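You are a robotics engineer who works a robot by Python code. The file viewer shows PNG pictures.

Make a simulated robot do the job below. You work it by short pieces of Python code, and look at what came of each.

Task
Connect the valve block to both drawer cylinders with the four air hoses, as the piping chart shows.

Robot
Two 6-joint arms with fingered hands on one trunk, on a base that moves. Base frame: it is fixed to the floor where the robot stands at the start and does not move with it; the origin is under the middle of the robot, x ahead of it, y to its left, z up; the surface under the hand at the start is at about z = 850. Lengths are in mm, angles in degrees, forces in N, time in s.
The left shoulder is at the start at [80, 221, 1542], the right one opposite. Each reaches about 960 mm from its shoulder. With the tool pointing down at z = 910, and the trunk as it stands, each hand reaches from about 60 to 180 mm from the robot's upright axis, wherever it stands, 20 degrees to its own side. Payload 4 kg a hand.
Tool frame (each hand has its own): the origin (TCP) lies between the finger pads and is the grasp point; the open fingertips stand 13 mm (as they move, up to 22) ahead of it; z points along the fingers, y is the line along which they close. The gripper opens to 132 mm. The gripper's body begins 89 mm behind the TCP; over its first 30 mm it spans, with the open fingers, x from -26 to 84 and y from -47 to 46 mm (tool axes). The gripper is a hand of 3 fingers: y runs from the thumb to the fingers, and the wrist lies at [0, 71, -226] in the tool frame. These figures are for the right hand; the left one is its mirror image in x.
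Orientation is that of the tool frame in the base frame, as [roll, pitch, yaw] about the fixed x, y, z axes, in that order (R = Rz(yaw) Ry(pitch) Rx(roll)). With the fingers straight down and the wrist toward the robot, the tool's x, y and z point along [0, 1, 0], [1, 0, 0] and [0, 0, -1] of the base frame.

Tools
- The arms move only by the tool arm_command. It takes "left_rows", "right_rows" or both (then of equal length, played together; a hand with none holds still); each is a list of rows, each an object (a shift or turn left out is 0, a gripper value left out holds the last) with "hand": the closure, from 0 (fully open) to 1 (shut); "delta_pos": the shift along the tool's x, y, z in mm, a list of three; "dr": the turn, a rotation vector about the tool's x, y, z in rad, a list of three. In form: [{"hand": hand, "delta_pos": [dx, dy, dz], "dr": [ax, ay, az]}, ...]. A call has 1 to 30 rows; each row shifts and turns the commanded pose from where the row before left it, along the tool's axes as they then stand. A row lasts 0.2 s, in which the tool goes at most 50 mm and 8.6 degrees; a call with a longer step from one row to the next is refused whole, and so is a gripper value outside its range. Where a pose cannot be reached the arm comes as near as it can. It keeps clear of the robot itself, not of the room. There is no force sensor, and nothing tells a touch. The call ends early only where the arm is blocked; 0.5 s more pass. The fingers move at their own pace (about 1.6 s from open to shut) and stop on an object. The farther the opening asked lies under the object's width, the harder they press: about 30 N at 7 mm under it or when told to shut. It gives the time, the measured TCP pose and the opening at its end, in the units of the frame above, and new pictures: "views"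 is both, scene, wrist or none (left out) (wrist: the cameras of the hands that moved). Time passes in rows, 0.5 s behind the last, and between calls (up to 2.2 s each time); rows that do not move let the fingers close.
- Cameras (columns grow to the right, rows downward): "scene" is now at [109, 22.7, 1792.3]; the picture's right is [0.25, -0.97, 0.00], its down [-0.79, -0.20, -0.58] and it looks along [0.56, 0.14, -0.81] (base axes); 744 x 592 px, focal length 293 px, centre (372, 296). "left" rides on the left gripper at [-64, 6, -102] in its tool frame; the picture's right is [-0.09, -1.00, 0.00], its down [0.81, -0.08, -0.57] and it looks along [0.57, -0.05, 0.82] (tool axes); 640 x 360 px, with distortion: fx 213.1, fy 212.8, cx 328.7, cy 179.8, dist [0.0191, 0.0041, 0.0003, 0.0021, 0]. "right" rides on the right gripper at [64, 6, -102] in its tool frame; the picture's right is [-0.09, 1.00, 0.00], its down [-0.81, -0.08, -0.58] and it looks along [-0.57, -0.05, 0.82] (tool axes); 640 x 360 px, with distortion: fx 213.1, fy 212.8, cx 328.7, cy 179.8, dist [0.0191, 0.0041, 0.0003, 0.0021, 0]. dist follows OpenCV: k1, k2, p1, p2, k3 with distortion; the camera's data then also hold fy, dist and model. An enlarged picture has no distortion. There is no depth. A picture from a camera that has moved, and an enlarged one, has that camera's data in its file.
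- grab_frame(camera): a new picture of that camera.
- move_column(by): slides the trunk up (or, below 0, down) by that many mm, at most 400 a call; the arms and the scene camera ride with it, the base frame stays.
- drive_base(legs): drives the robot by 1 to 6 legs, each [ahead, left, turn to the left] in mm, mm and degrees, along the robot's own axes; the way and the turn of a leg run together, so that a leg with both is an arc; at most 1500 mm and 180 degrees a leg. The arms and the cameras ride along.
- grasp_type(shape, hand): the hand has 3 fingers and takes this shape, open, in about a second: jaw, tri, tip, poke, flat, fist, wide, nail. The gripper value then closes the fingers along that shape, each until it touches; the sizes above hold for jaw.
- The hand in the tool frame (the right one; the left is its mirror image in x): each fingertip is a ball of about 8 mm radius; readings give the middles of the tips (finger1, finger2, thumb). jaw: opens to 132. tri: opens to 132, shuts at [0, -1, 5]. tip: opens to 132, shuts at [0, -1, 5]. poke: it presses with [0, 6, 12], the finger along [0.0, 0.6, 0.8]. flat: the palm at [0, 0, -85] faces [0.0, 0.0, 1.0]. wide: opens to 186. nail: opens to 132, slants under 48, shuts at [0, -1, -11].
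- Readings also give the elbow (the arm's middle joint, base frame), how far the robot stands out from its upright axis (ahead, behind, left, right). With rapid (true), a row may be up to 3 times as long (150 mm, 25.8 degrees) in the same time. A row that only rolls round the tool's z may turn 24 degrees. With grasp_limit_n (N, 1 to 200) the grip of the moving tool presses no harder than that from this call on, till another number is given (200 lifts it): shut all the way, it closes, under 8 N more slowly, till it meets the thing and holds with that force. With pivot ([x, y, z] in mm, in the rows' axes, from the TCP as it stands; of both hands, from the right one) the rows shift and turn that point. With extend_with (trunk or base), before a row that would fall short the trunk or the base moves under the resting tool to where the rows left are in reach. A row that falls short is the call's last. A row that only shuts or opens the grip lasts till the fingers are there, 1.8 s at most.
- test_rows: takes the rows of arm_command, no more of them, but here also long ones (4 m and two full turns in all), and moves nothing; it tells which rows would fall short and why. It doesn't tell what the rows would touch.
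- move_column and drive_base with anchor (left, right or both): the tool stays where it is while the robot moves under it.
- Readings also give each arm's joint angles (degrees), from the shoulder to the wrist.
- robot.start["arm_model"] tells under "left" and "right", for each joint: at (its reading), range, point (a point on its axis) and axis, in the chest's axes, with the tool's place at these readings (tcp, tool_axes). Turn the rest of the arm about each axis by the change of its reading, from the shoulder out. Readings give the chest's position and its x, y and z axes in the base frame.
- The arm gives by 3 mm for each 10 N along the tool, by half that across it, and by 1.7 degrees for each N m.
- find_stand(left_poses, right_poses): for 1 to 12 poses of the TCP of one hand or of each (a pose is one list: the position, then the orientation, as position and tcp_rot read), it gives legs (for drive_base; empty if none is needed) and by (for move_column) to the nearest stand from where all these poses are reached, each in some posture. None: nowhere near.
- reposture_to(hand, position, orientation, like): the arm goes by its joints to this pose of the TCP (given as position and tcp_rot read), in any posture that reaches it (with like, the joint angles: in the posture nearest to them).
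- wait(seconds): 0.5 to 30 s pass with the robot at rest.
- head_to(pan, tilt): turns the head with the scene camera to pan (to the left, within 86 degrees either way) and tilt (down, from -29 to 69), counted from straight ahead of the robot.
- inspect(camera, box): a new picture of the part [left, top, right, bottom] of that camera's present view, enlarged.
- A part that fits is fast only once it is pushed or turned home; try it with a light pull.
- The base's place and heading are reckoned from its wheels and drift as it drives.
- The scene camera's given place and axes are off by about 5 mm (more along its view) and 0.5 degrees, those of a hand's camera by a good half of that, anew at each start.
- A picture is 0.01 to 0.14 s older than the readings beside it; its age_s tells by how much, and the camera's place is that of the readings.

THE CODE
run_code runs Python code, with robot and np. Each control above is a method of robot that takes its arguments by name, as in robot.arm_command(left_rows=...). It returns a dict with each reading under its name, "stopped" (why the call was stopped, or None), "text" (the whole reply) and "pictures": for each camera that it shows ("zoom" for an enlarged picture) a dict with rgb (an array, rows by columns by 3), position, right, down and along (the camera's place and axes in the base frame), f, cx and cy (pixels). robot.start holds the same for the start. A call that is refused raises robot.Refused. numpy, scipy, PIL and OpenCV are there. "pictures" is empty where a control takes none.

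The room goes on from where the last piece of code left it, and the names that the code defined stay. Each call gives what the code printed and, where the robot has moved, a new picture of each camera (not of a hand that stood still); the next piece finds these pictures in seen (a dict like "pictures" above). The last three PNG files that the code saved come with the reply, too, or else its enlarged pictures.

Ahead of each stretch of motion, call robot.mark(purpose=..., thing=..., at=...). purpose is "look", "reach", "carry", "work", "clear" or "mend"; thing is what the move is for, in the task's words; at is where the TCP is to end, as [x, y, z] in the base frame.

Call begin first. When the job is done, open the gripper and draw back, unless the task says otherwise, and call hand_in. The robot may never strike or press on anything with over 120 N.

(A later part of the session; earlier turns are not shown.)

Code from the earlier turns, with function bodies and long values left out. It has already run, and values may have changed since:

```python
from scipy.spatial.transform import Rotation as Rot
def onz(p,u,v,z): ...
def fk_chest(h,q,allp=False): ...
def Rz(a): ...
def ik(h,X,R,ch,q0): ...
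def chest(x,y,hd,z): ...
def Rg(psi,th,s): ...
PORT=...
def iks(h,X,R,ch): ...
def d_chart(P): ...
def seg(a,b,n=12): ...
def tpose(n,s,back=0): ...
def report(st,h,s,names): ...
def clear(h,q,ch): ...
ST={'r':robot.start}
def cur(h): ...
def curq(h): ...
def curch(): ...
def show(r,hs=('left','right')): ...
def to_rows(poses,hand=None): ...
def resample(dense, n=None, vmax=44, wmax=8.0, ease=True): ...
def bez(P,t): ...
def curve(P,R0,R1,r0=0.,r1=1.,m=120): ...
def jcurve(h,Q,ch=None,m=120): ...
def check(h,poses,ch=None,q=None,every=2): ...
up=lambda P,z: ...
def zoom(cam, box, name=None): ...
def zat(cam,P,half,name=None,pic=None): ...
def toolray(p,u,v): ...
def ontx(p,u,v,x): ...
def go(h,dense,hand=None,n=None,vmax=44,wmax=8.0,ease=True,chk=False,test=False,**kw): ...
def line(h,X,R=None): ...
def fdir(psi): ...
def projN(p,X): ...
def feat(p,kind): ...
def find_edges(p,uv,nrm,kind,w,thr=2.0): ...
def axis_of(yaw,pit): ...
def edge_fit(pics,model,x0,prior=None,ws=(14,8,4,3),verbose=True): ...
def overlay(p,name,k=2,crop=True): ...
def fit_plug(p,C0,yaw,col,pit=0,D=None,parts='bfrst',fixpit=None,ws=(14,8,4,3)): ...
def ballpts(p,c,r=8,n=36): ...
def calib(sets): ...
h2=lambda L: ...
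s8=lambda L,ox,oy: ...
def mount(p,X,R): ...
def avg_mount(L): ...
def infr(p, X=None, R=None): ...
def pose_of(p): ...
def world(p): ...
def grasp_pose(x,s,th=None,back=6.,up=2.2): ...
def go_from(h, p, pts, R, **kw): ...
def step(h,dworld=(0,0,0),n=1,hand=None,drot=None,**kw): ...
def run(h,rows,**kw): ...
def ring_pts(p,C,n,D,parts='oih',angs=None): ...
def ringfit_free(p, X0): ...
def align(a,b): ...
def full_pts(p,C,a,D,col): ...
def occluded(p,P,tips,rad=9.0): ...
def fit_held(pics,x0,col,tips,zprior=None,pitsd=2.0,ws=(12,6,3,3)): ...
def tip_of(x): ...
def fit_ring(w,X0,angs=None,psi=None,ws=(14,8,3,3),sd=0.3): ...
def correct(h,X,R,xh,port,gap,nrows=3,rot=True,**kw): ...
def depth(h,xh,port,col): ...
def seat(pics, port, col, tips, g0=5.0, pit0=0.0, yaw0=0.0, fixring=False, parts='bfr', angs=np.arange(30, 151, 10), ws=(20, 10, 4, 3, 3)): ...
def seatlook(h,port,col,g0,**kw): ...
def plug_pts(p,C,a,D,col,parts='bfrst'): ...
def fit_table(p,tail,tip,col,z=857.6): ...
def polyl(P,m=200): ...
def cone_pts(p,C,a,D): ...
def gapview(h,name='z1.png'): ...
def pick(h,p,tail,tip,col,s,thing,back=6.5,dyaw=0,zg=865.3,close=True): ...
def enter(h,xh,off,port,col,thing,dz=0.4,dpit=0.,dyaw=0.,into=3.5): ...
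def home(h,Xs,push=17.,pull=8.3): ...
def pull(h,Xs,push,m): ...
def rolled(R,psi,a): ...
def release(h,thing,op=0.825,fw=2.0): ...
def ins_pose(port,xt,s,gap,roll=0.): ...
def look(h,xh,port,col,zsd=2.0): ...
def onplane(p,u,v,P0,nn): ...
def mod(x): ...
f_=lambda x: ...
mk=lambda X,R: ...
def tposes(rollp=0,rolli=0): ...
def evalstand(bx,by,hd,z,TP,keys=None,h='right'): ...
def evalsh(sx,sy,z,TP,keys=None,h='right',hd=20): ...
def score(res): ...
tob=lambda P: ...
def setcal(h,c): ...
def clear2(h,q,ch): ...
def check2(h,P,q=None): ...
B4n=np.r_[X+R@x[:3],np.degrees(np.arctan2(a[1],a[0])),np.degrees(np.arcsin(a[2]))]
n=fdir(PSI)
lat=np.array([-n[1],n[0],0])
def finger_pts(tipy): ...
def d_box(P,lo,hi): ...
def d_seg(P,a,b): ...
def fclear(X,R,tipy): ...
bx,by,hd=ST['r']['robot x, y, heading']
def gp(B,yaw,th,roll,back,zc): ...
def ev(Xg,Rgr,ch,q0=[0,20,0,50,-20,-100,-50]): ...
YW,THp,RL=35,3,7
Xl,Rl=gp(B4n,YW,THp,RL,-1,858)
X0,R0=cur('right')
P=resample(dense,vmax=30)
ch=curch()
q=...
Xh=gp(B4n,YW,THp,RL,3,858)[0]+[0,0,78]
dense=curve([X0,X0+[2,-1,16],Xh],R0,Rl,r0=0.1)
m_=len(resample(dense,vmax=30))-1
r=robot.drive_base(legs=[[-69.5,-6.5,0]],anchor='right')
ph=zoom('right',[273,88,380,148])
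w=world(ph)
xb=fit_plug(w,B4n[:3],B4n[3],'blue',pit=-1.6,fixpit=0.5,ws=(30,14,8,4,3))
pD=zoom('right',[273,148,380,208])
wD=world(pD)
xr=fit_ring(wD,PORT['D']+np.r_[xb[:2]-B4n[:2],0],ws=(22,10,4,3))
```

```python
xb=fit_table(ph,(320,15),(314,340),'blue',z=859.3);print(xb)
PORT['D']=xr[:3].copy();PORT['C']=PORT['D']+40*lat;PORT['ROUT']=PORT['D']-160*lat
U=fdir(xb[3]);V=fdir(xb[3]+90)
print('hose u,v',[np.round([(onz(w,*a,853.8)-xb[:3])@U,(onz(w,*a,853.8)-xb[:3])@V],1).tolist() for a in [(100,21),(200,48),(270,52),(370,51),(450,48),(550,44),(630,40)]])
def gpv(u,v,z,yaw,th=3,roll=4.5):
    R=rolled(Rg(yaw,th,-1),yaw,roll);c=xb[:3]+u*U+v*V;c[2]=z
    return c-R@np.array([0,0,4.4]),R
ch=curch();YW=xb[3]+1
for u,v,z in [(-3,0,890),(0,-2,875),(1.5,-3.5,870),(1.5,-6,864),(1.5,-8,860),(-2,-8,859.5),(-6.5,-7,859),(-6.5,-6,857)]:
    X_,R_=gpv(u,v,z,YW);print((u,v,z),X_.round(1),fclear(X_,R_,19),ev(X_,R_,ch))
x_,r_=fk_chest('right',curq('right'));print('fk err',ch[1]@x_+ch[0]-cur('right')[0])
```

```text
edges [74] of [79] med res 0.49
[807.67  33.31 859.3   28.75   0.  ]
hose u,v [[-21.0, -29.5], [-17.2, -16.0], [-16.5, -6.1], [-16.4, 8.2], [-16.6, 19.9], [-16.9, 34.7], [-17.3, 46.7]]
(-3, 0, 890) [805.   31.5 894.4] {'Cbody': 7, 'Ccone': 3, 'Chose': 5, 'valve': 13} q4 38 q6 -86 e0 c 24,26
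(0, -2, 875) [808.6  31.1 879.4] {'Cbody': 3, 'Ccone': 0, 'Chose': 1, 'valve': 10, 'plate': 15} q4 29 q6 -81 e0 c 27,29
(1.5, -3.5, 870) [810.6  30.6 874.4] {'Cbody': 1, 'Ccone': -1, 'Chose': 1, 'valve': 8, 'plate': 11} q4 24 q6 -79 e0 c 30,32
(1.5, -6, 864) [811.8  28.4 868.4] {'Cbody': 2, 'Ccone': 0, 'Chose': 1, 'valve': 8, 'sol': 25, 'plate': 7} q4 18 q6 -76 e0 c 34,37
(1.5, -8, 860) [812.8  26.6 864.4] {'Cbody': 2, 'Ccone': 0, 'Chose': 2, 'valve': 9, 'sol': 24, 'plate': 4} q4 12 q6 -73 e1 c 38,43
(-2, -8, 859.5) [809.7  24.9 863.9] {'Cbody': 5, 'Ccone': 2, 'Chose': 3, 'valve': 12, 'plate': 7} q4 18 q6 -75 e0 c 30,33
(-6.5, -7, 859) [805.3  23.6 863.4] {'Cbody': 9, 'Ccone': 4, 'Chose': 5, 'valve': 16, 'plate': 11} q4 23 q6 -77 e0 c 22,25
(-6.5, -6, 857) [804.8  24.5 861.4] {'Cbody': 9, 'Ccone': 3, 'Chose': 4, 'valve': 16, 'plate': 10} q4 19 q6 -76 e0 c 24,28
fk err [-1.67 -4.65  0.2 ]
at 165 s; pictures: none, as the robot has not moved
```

```python
YW=xb[3]+1.5
WP=[(-5,0,925),(-5,0,900),(-3,-1.5,880),(0,-3.5,870),(1.5,-6.5,863),(1.5,-8,859.6),(-2.5,-8,859.2),(-6.5,-7,859.2)]
X0,R0=pose_of(ph);P=[(X0,R0)]
for i,(u,v,z) in enumerate(WP):
    X_,R_=gpv(u,v,z,YW,th=4.5)
    if i==0: R_=Rot.from_rotvec(0.5*Rot.from_matrix(R_@R0.T).as_rotvec()).as_matrix()@R0
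    P.append((X_,R_));print((u,v,z),X_.round(1),fclear(X_,R_,19),ev(X_,R_,ch))
rows=to_rows(P);print(robot.test_rows(right_rows=rows)['text'])
```

```text
(-5, 0, 925) [803.2  30.4 929.4] {'Cbody': 24, 'valve': 13} q4 55 q6 -92 e0 c 29,30
(-5, 0, 900) [803.2  30.4 904.4] {'Cbody': 12, 'Ccone': 10, 'Chose': 12, 'valve': 15} q4 46 q6 -89 e0 c 19,22
(-3, -1.5, 880) [805.6  30.1 884.4] {'Cbody': 6, 'Ccone': 2, 'Chose': 4, 'valve': 13, 'plate': 20} q4 37 q6 -84 e0 c 16,19
(0, -3.5, 870) [809.2  29.8 874.4] {'Cbody': 4, 'Ccone': 0, 'Chose': 2, 'valve': 10, 'plate': 12} q4 30 q6 -80 e0 c 19,22
(1.5, -6.5, 863) [812.   27.9 867.4] {'Cbody': 3, 'Ccone': 0, 'Chose': 2, 'valve': 8, 'plate': 6} q4 25 q6 -77 e0 c 22,25
(1.5, -8, 859.6) [812.7  26.5 864. ] {'Cbody': 3, 'Ccone': 1, 'Chose': 3, 'valve': 9, 'plate': 4} q4 22 q6 -76 e0 c 23,26
(-2.5, -8, 859.2) [809.2  24.6 863.6] {'Cbody': 7, 'Ccone': 3, 'Chose': 4, 'valve': 12, 'plate': 7} q4 26 q6 -77 e0 c 17,20
(-6.5, -7, 859.2) [805.2  23.6 863.6] {'Cbody': 10, 'Ccone': 5, 'Chose': 6, 'valve': 16, 'plate': 11} q4 28 q6 -78 e0 c 12,15
every row is in reach
right fingertips at the last pose, as now bent (base frame): [[785.0, 33.0, 859.0], [805.0, 46.0, 861.0], [815.0, 5.0, 858.0]]
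at 165 s; pictures: scene
```

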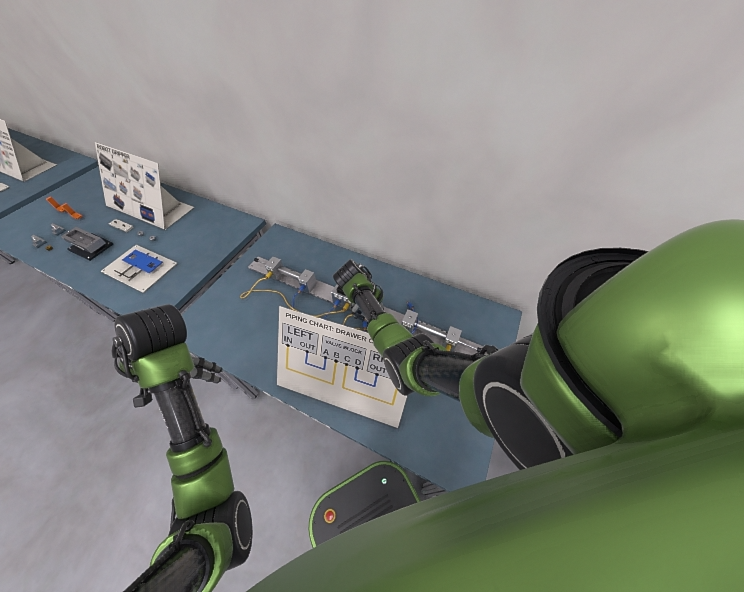

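```python
WP=[(-5,0,925,4),(-5,0,900,4),(-3,-1.5,880,4.2),(0,-3.5,870,4.5),(1.5,-6.5,863,4.5),(1.5,-8,859.6,4.5),(1.5,-8,859.4,4.3),(-2.5,-8,859.2,3.7),(-6.5,-7,859.2,3.1)]
P=[(X0,R0)]
for i,(u,v,z,th) in enumerate(WP):
    X_,R_=gpv(u,v,z,YW,th=th)
    if i==0: R_=Rot.from_rotvec(0.5*Rot.from_matrix(R_@R0.T).as_rotvec()).as_matrix()@R0
    P.append((X_,R_))
robot.mark(purpose='mend',thing='blue hose, plug for D (slipped from the fingers)',at=P[-1][0].tolist())
run('right',to_rows(P));print(clear2('right',curq('right'),curch()),P[-1][0])
j1=zoom('right',[284,125,391,185],'z2.png');j2=zoom('right',[284,150,391,210]);X,R=pose_of(j2);c=R.T@(xb[:3]-4*V-X);a=R.T@U;print('expected',c)
x0=np.r_[c,np.degrees(np.arctan2(a[1],a[0])),np.degrees(np.arcsin(a[2]))]
xa,ts=fit_held([j1,j2],x0,'blue',ST['r']['right_fingertips'],ws=(30,16,8,4,3));print(xa);overlay(ts[1],'z1.png')
```

```text
t 167.6 stopped None base [246.5, -321.3, 57.5] chest [247.1, -319.9, 1579.9]
  right [806.2, 23.1, 865.5] [175.7, 3.6, -149.9] w 23.5 q [1.1, 33.1, 0.0, 29.8, -33.7, -79.6, -51.4] tips [[11.2, 18.8, 4.8], [-12.0, 21.1, 5.5], [-0.1, -20.1, 4.2]]
(17, np.float64(65.0)) [805.31  23.63 863.58]
expected [-4.93  2.77  7.64]
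edges [69, 63] of [98, 98] med res 0.28
[  -0.98    2.72    6.72 -177.24    5.04]
at 168 s; pictures: scene, right, z2.png, z1.png
```

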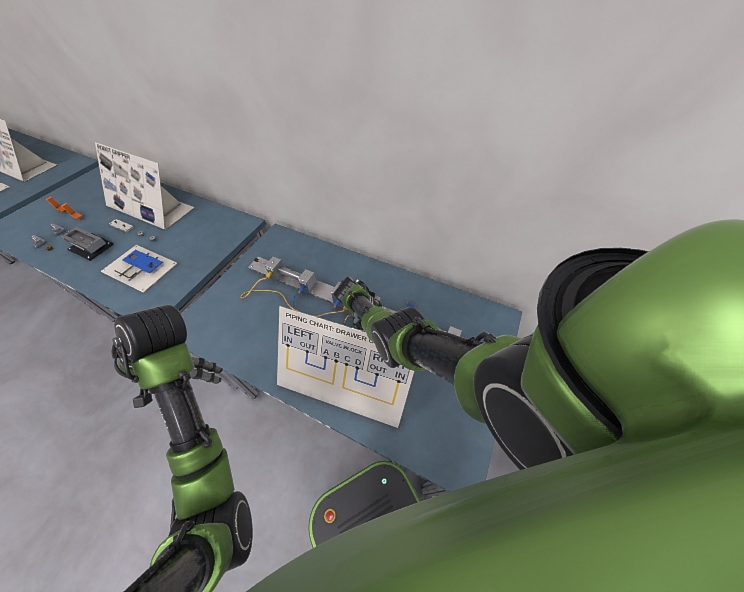

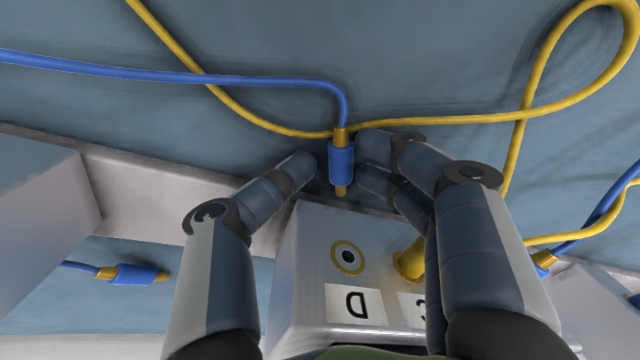

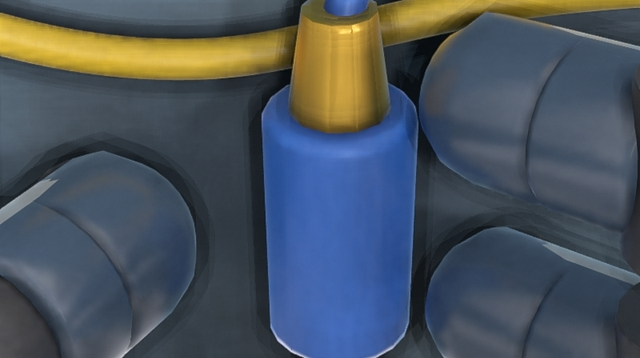

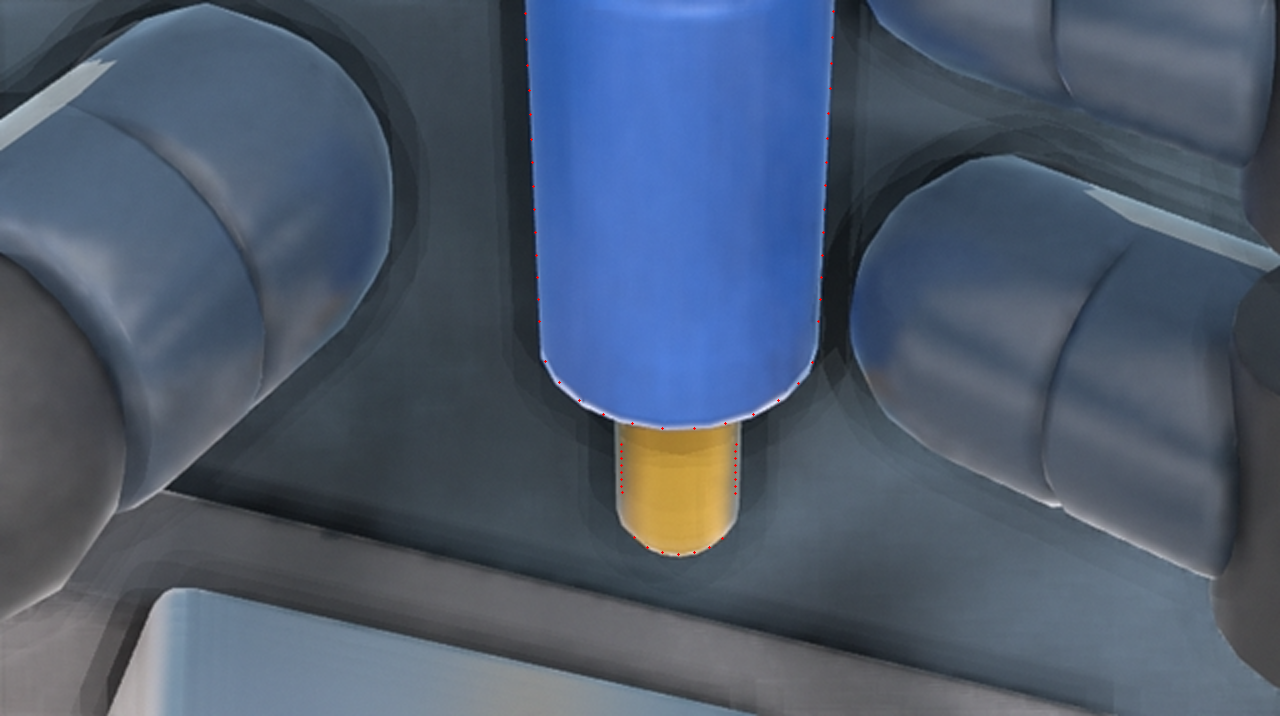

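```python
dr=np.radians(-0.8)*V*(-1)  # lean forward a little
Rt=Rot.from_rotvec(dr).as_matrix()@R;print('wrist shift',(Rt-R)@[0,71,-226])
rows=step('right',-2.5*U+2.4*V)+step('right',-3.6*U+[0,0,-0.5],drot=dr)+step('right')
run('right',rows);print(clear2('right',curq('right'),curch()))
j1=zoom('right',[284,125,391,185],'z2.png');j2=zoom('right',[284,150,391,210])
xa,ts=fit_held([j1,j2],xa+[-5,-2.4,0,0,0],'blue',ST['r']['right_fingertips'],ws=(30,16,8,4,3));print(xa);overlay(ts[1],'z1.png')
```

```text
wrist shift [2.82 1.55 0.2 ]
t 168.4 stopped None base [246.5, -321.3, 57.5] chest [247.3, -320.1, 1580.0]
  right [802.3, 24.6, 866.7] [175.6, 2.9, -149.9] w 22.8 q [0.8, 33.1, 0.0, 30.0, -33.2, -80.2, -51.7] tips [[11.2, 18.8, 4.8], [-12.0, 21.1, 5.5], [-0.2, -21.0, 3.7]]
(17, np.float64(65.0))
edges [66, 61] of [102, 102] med res 0.78
[  -1.11    1.98    8.06 -177.45    6.1 ]
at 168 s; pictures: scene, right, z2.png, z1.png
```

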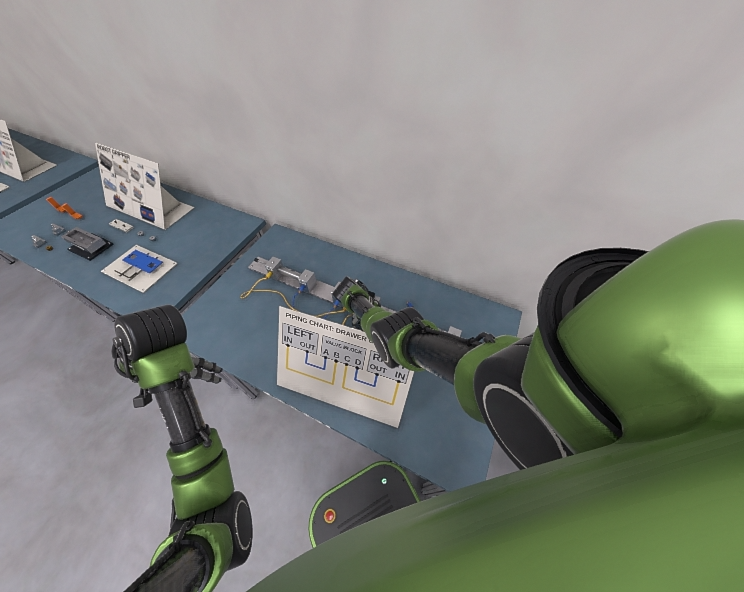

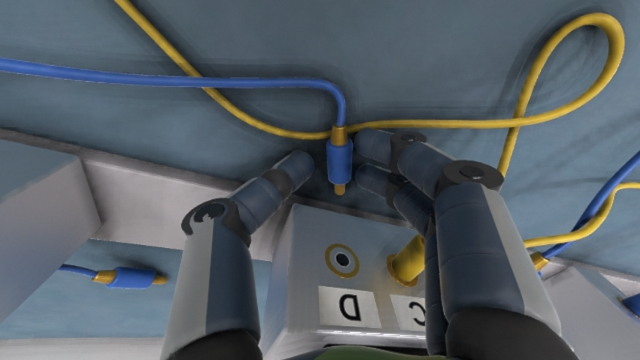

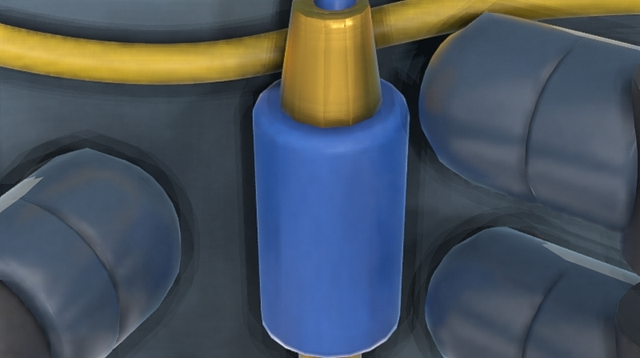

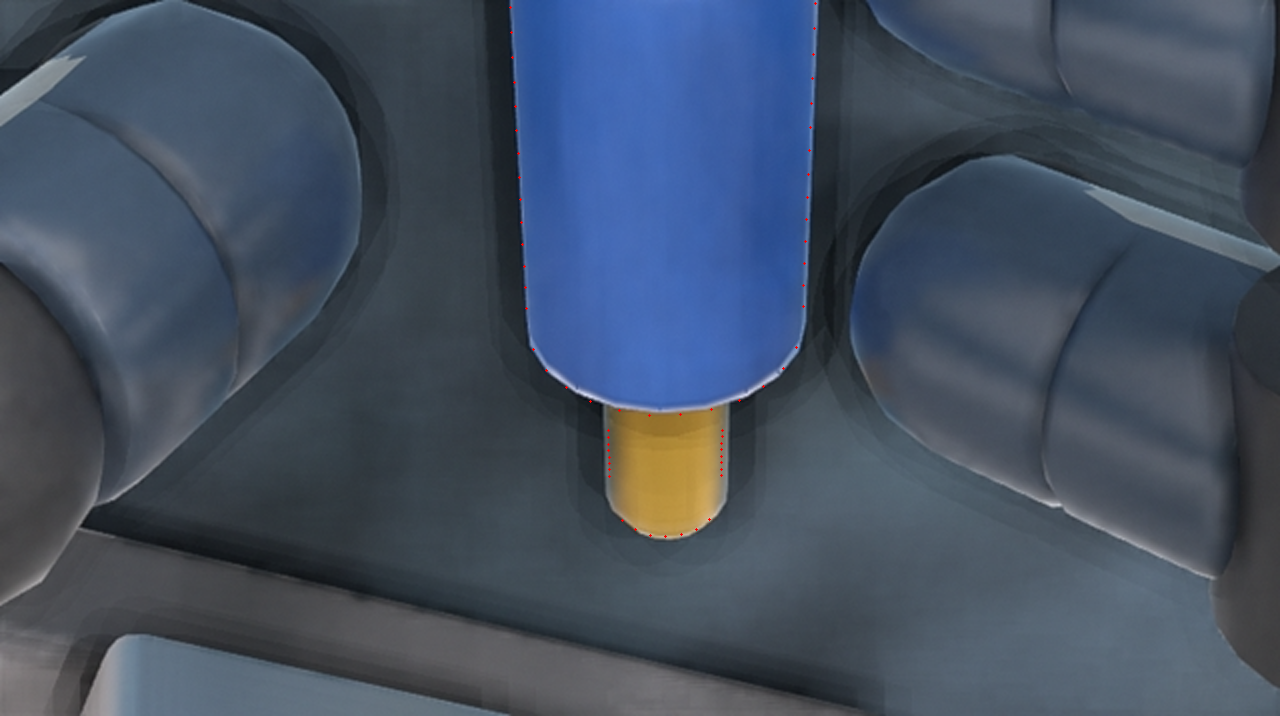

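```python
rows=step('right',0.8*V+[0,0,-1.5])+step('right',hand=1.0)+step('right')
run('right',rows);print(clear2('right',curq('right'),curch()))
j1=zoom('right',[284,125,391,185]);j2=zoom('right',[284,150,391,210])
xa,ts=fit_held([j1,j2],np.array([-1,0.3,6,-179,4.5]),'blue',ST['r']['right_fingertips'],ws=(30,16,8,4,3));print(xa);overlay(ts[1],'z1.png');overlay(ts[0],'z2.png')
```

```text
t 170.1 stopped None base [246.5, -321.3, 57.5] chest [246.8, -320.0, 1579.2]
  right [799.6, 22.8, 863.7] [175.6, 2.4, -150.1] w 12.0 q [0.6, 33.8, 0.0, 28.3, -33.1, -79.7, -51.3] tips [[12.3, 12.2, 5.5], [-12.0, 10.9, 4.9], [-0.9, -12.6, 2.3]]
(17, np.float64(65.0))
edges [36, 38] of [68, 68] med res 0.51
[  -1.04   -1.26    4.8  -179.23    2.79]
at 170 s; pictures: scene, right, z1.png, z2.png
```

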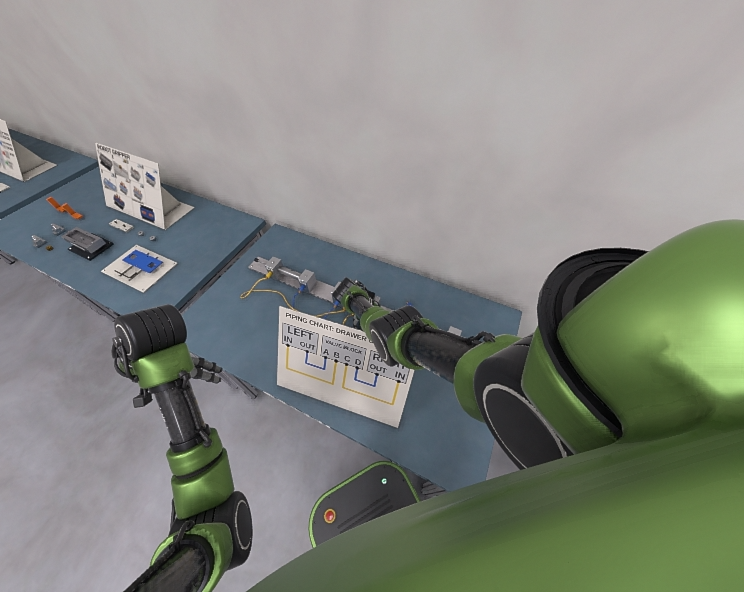

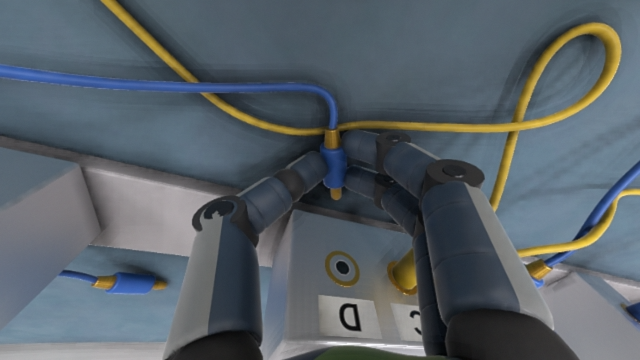

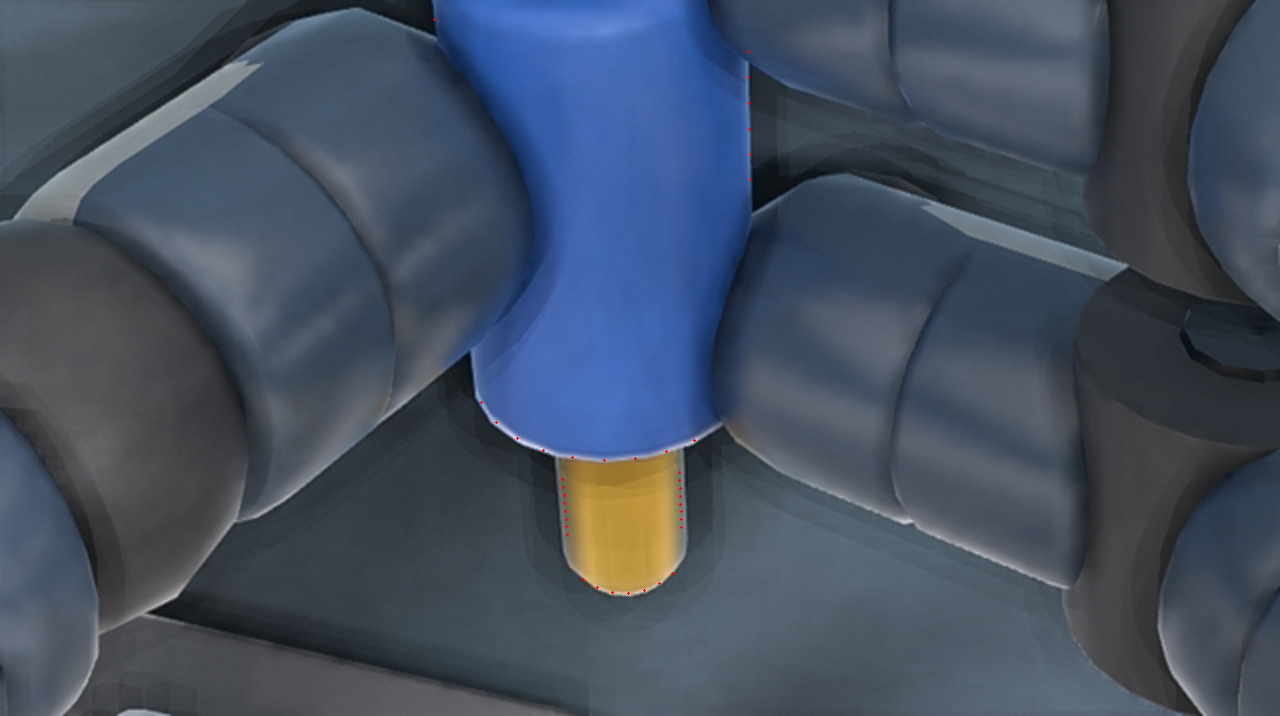

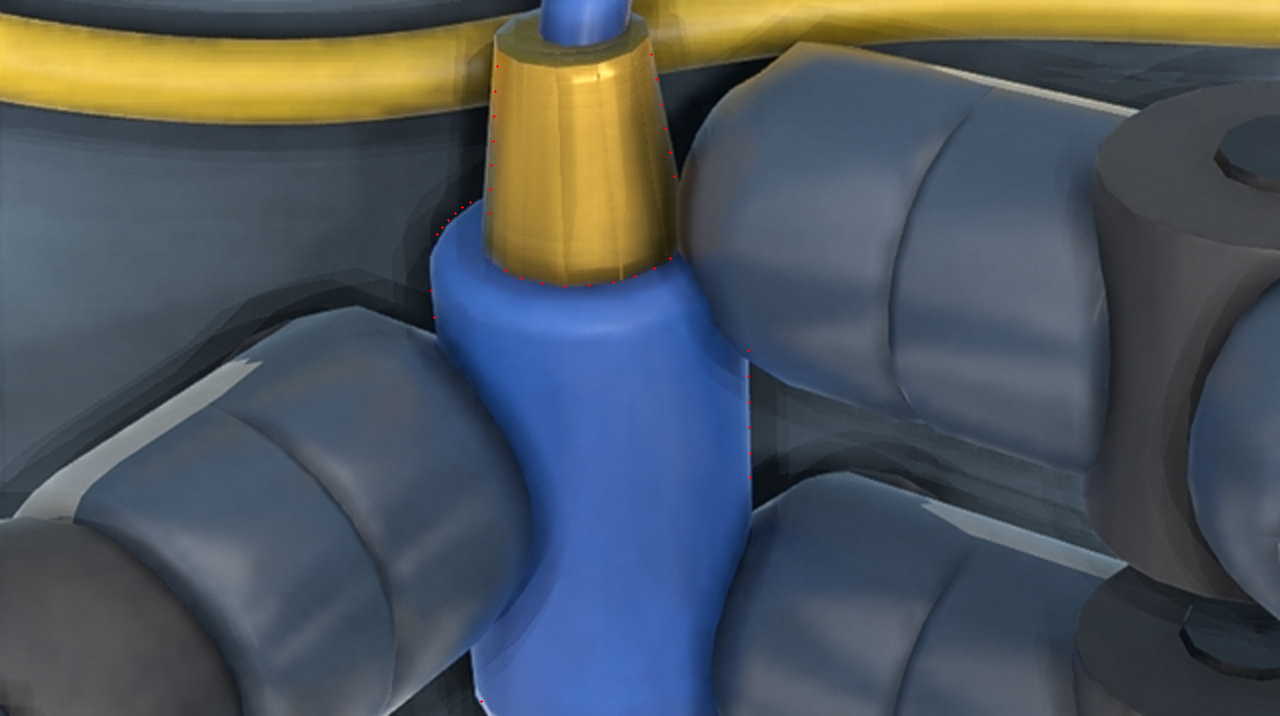

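```python
xp=xa.copy()
Xi,Ri=ins_pose(PORT['D'],xp,-1,8.5,9);X0,R0=cur('right');X0=X0+[0,0,-2.3]
dense=curve([X0,X0+[0,0,22],Xi+[-3,-10,0],Xi],R0,Ri,r0=0.2,r1=1.0)
P=resample(dense,vmax=12,wmax=6);ch=curch()
for X_,R_ in P: print(X_.round(1),(X_+R_@tip_of(xp)).round(),fclear(X_,R_,12),ev(X_,R_,ch))
print(ev(*ins_pose(PORT['D'],xp,-1,-16,9),ch))
rows=go('right',dense,vmax=12,wmax=6,test=True)
```

```text
[799.6  22.8 861.4] [824.  36. 856.] {'Cbody': 15, 'Ccone': 9, 'Chose': 10, 'valve': 21, 'plate': 18} q4 21 q6 -77 e0 c 20,25
[799.6  22.9 865.1] [824.  36. 860.] {'Cbody': 15, 'Ccone': 10, 'Chose': 11, 'valve': 21, 'plate': 19} q4 25 q6 -79 e0 c 18,22
[799.5  23.5 873. ] [824.  36. 868.] {'Cbody': 15, 'Ccone': 11, 'Chose': 12, 'valve': 21, 'plate': 23} q4 31 q6 -82 e0 c 16,19
[799.4  25.4 883.2] [825.  36. 878.] {'Cbody': 14, 'Ccone': 11, 'Chose': 13, 'valve': 22} q4 35 q6 -86 e0 c 20,22
[799.4  28.2 892.3] [826.  37. 887.] {'Cbody': 12, 'Ccone': 12, 'Chose': 13, 'valve': 23} q4 38 q6 -89 e0 c 25,27
[799.6  31.8 899.6] [827.  38. 895.] {'Cbody': 11, 'Ccone': 12, 'Chose': 14, 'valve': 21} q4 39 q6 -92 e0 c 31,32
[800.2  36.1 904.7] [828.  40. 900.] {'Cbody': 10, 'Ccone': 13, 'Chose': 16, 'valve': 19} q4 39 q6 -94 e0 c 36,37
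[801.   39.5 906.5] [829.  42. 902.] {'Cbody': 9, 'Ccone': 12, 'Chose': 16, 'valve': 17, 'sol': 22} q4 38 q6 -94 e0 c 40,41
[801.5  41.2 906.7] [829.  42. 902.] {'Cbody': 8, 'Ccone': 11, 'Chose': 15, 'valve': 16, 'sol': 21} q4 37 q6 -94 e0 c 42,43
q4 26 q6 -89 e0 c 66,64
8 every row is in reach
right fingertips at the last pose, as now bent (base frame): [[787.0, 53.0, 904.0], [811.0, 53.0, 905.0], [801.0, 28.0, 903.0]]
at 170 s; pictures: scene
```

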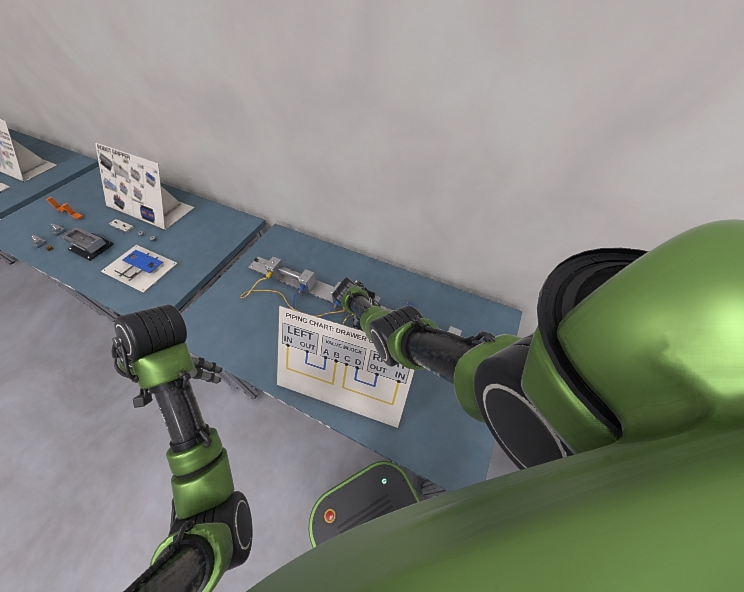

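```python
Xi,Ri=ins_pose(PORT['D'],xp,-1,8.5,11)
dense=curve([X0,X0+[0,0,22],Xi+[-3,-10,0],Xi],R0,Ri,r0=0.2,r1=1.0)
robot.mark(purpose='carry',thing='blue hose, plug for D',at=Xi.tolist())
r=go('right',dense,vmax=13,wmax=6.5)
print(clear2('right',curq('right'),curch()))
xh,port,X,R,off=look('right',xp,PORT['D'],'blue')
```

```text
t 172.1 stopped None base [246.5, -321.3, 57.5] chest [248.5, -319.4, 1579.7]
  right [800.6, 41.5, 907.4] [168.8, 2.5, -175.9] w 12.2 q [2.7, 29.8, 0.0, 44.5, -19.7, -95.4, -37.1] tips [[12.3, 12.2, 5.5], [-12.0, 10.9, 4.9], [-0.9, -12.6, 2.3]]
(35, np.float64(20.0))
edges [49, 31] of [67, 67] med res 1.12
edges [49, 32] of [67, 67] med res 0.5
edges [64] of [64] med res 0.38
held [  -1.07   -1.28    5.32 -179.03    3.51] tip [-27.52  -1.73   6.94]
ring [837.74  42.47 901.57   3.61  -0.09] 32
port - tip (ahead,left,up) [ 9.49 -1.22  0.1 ] axis yaw,pitch 0.23081328425492975 -1.1928360227877195
at 172 s; pictures: scene, right, z2.png, z1.png
```

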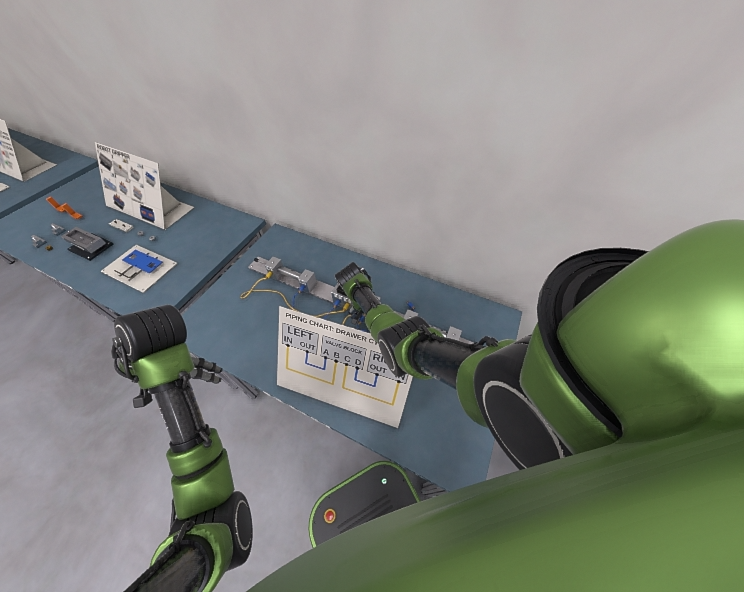

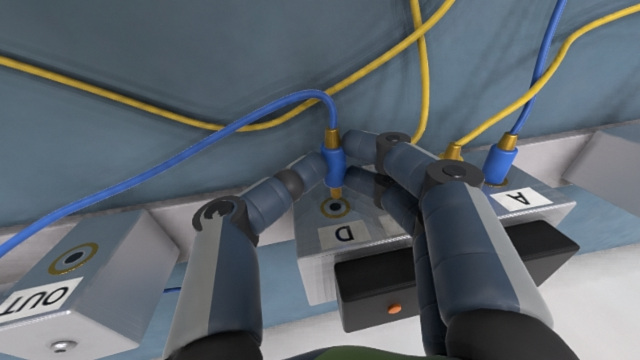

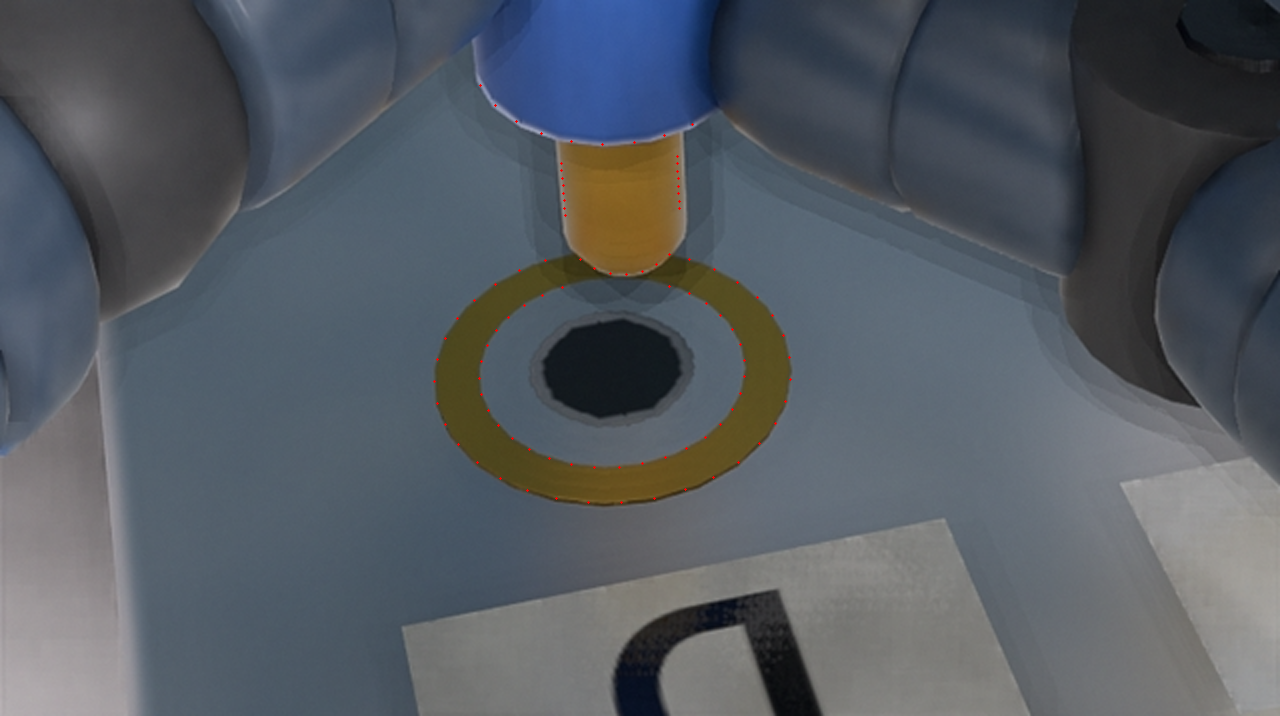

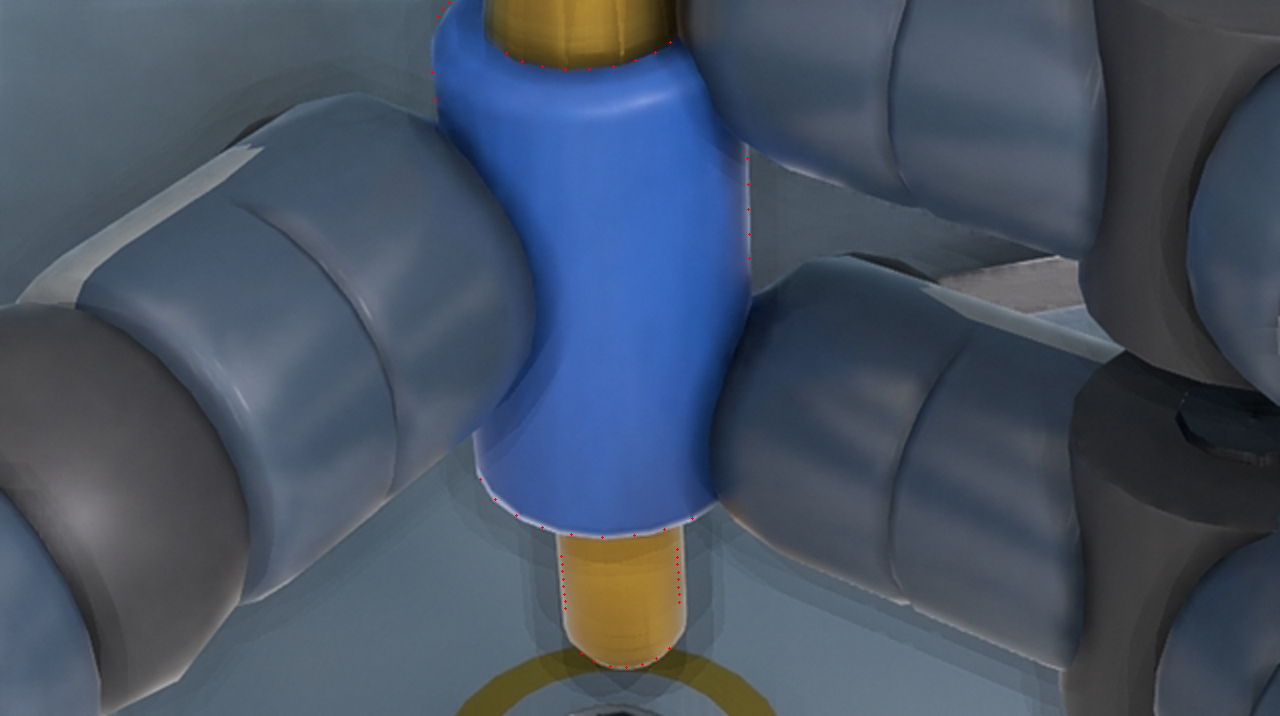

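```python
PORT['D']=port.copy()
Xs=enter('right',xh,off,port,'blue','blue hose into D',dz=0.0,dpit=-0.6)
```

```text
t 173.1 stopped None base [246.5, -321.3, 57.5] chest [247.4, -320.5, 1580.4]
  right [811.9, 40.2, 907.2] [168.8, 3.5, -175.8] w 12.1 q [3.5, 31.0, 0.0, 42.4, -20.7, -93.9, -37.1] tips [[12.3, 12.2, 5.5], [-12.0, 10.9, 4.9], [-0.9, -12.6, 2.3]]
moved 11.833908706073439 of 12.988408789101651
at 173 s; pictures: scene, right, z1.png
```

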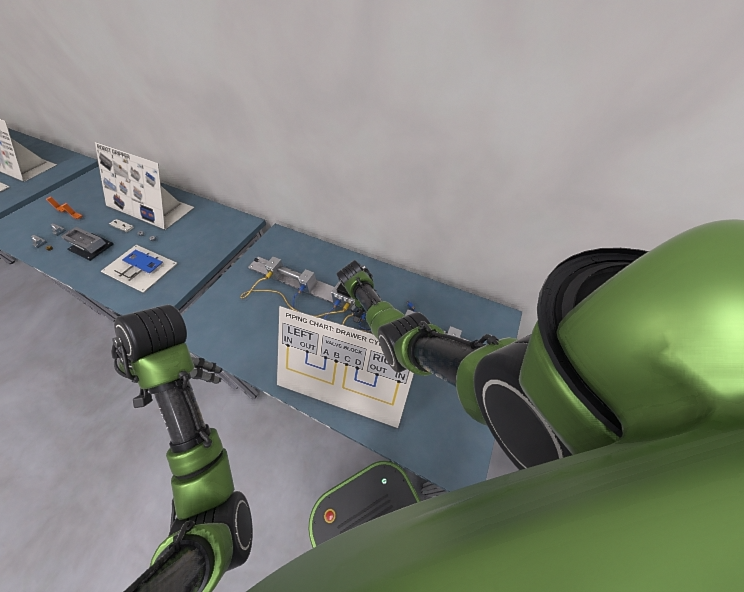

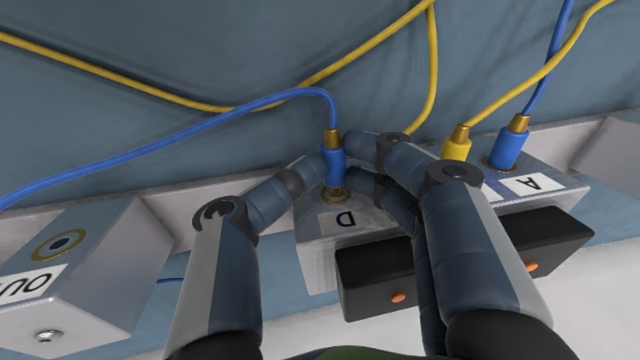

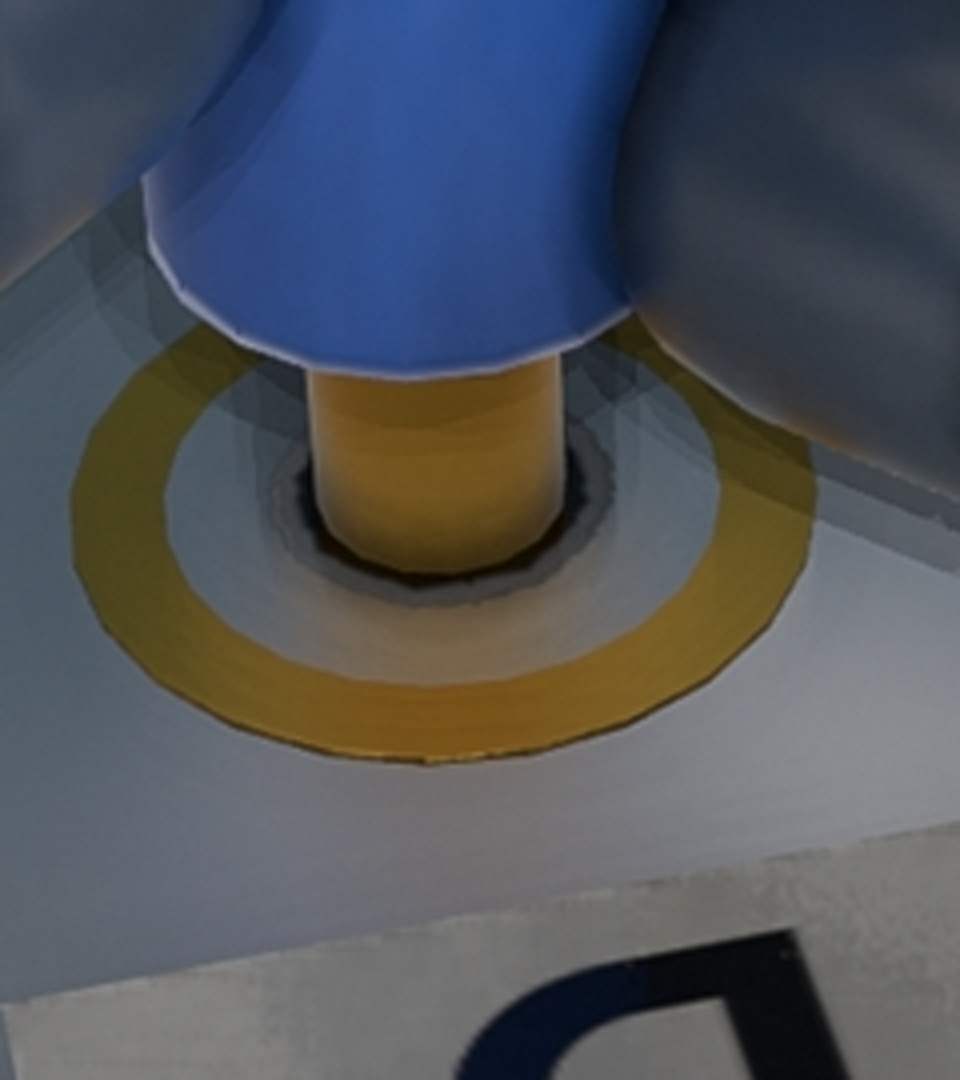

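```python
push=11.5
m=home('right',Xs,push)
```

```text
t 174.5 stopped None base [246.4, -321.3, 57.5] chest [244.7, -319.8, 1579.2]
  right [818.7, 40.0, 906.8] [169.0, 3.2, -175.8] w 12.2 q [4.2, 32.9, 0.0, 38.9, -20.8, -92.3, -37.4] tips [[12.3, 12.2, 5.5], [-12.0, 10.9, 4.9], [-0.9, -12.6, 2.3]]
moved 5.343120819658904 of 11.5
at 174 s; pictures: scene, right, z1.png
```

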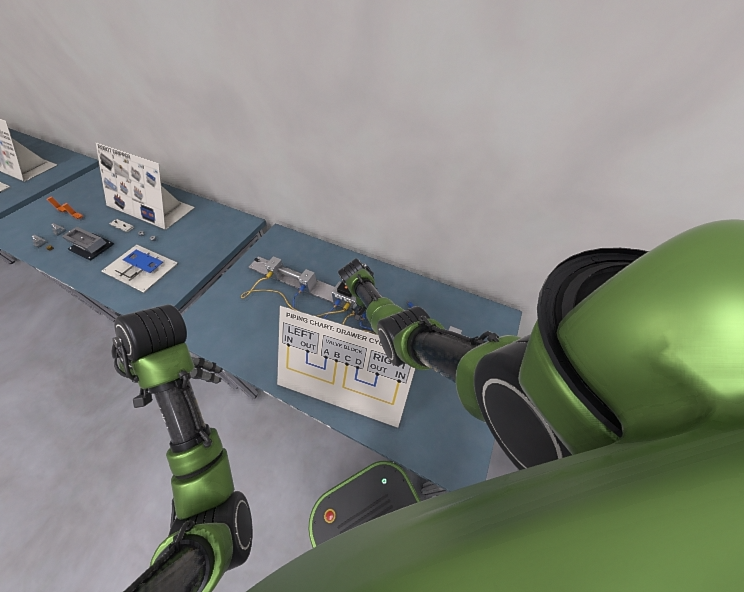

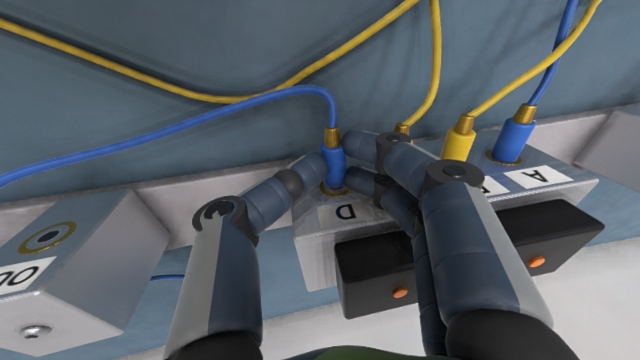

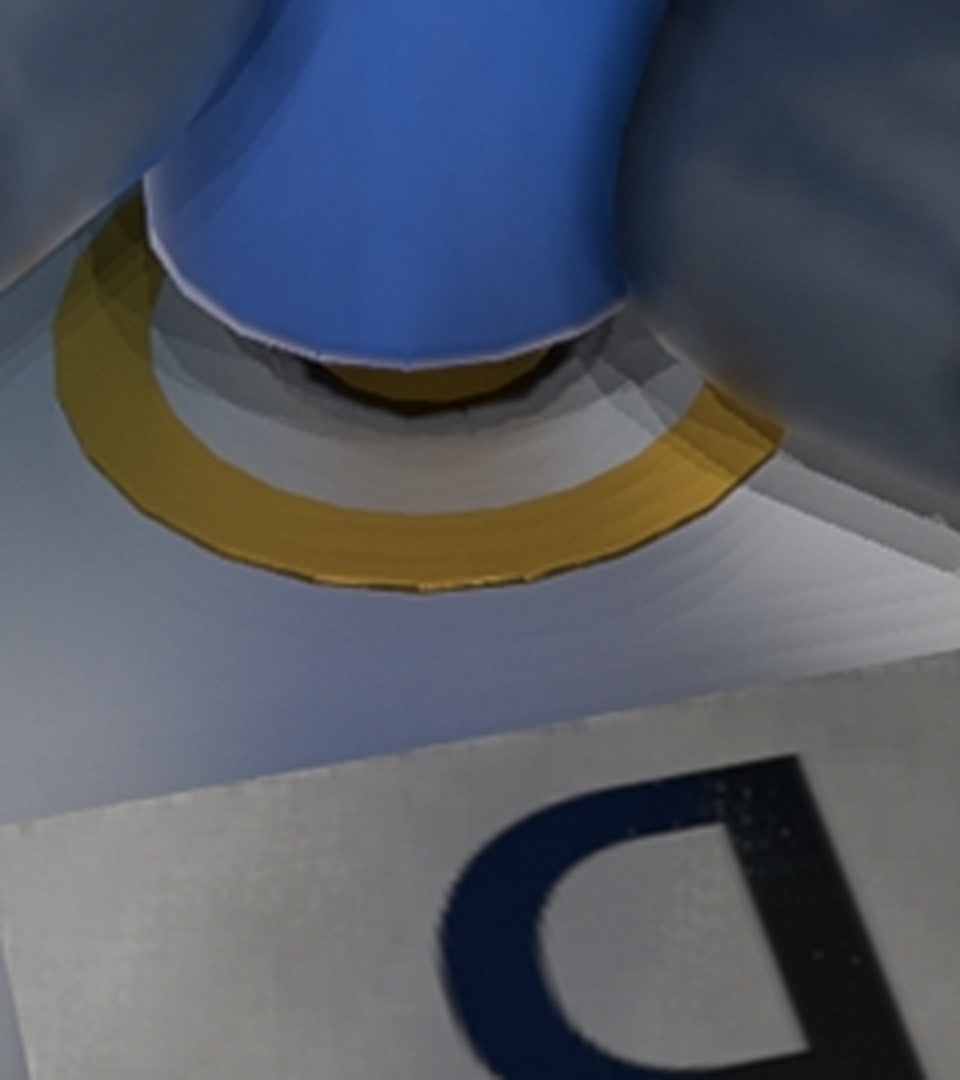

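```python
X,R=cur('right');robot.mark(purpose='work',thing='blue hose into D',at=(X-6*n).tolist())
rows=step('right',-6.0*n)+step('right',hand=0.86)+step('right',-5.8*n-1.0*lat+[0,0,-0.3],n=2,drot=-R[:,2]*np.radians(4.2))+step('right')
run('right',rows)
j1=zoom('right',[284,140,391,200]);j2=zoom('right',[284,165,391,225])
xa,ts=fit_held([j1,j2],np.array([-6.4,0,5,-175,3.5]),'blue',ST['r']['right_fingertips'],ws=(30,16,8,4,3));print(xa);overlay(ts[1],'z1.png');overlay(ts[0],'z2.png')
```

```text
t 176.3 stopped None base [246.5, -321.3, 57.5] chest [247.8, -319.3, 1579.8]
  right [813.0, 38.0, 906.2] [169.3, 4.2, -171.8] w 15.9 q [3.2, 29.9, 0.0, 43.9, -22.8, -92.9, -40.1] tips [[12.3, 15.0, 6.7], [-12.3, 14.7, 4.8], [0.3, -13.6, 1.5]]
edges [56, 23] of [84, 84] med res 0.49
[  -7.8    -0.      6.49 -175.52    2.04]
at 176 s; pictures: scene, right, z1.png, z2.png
```

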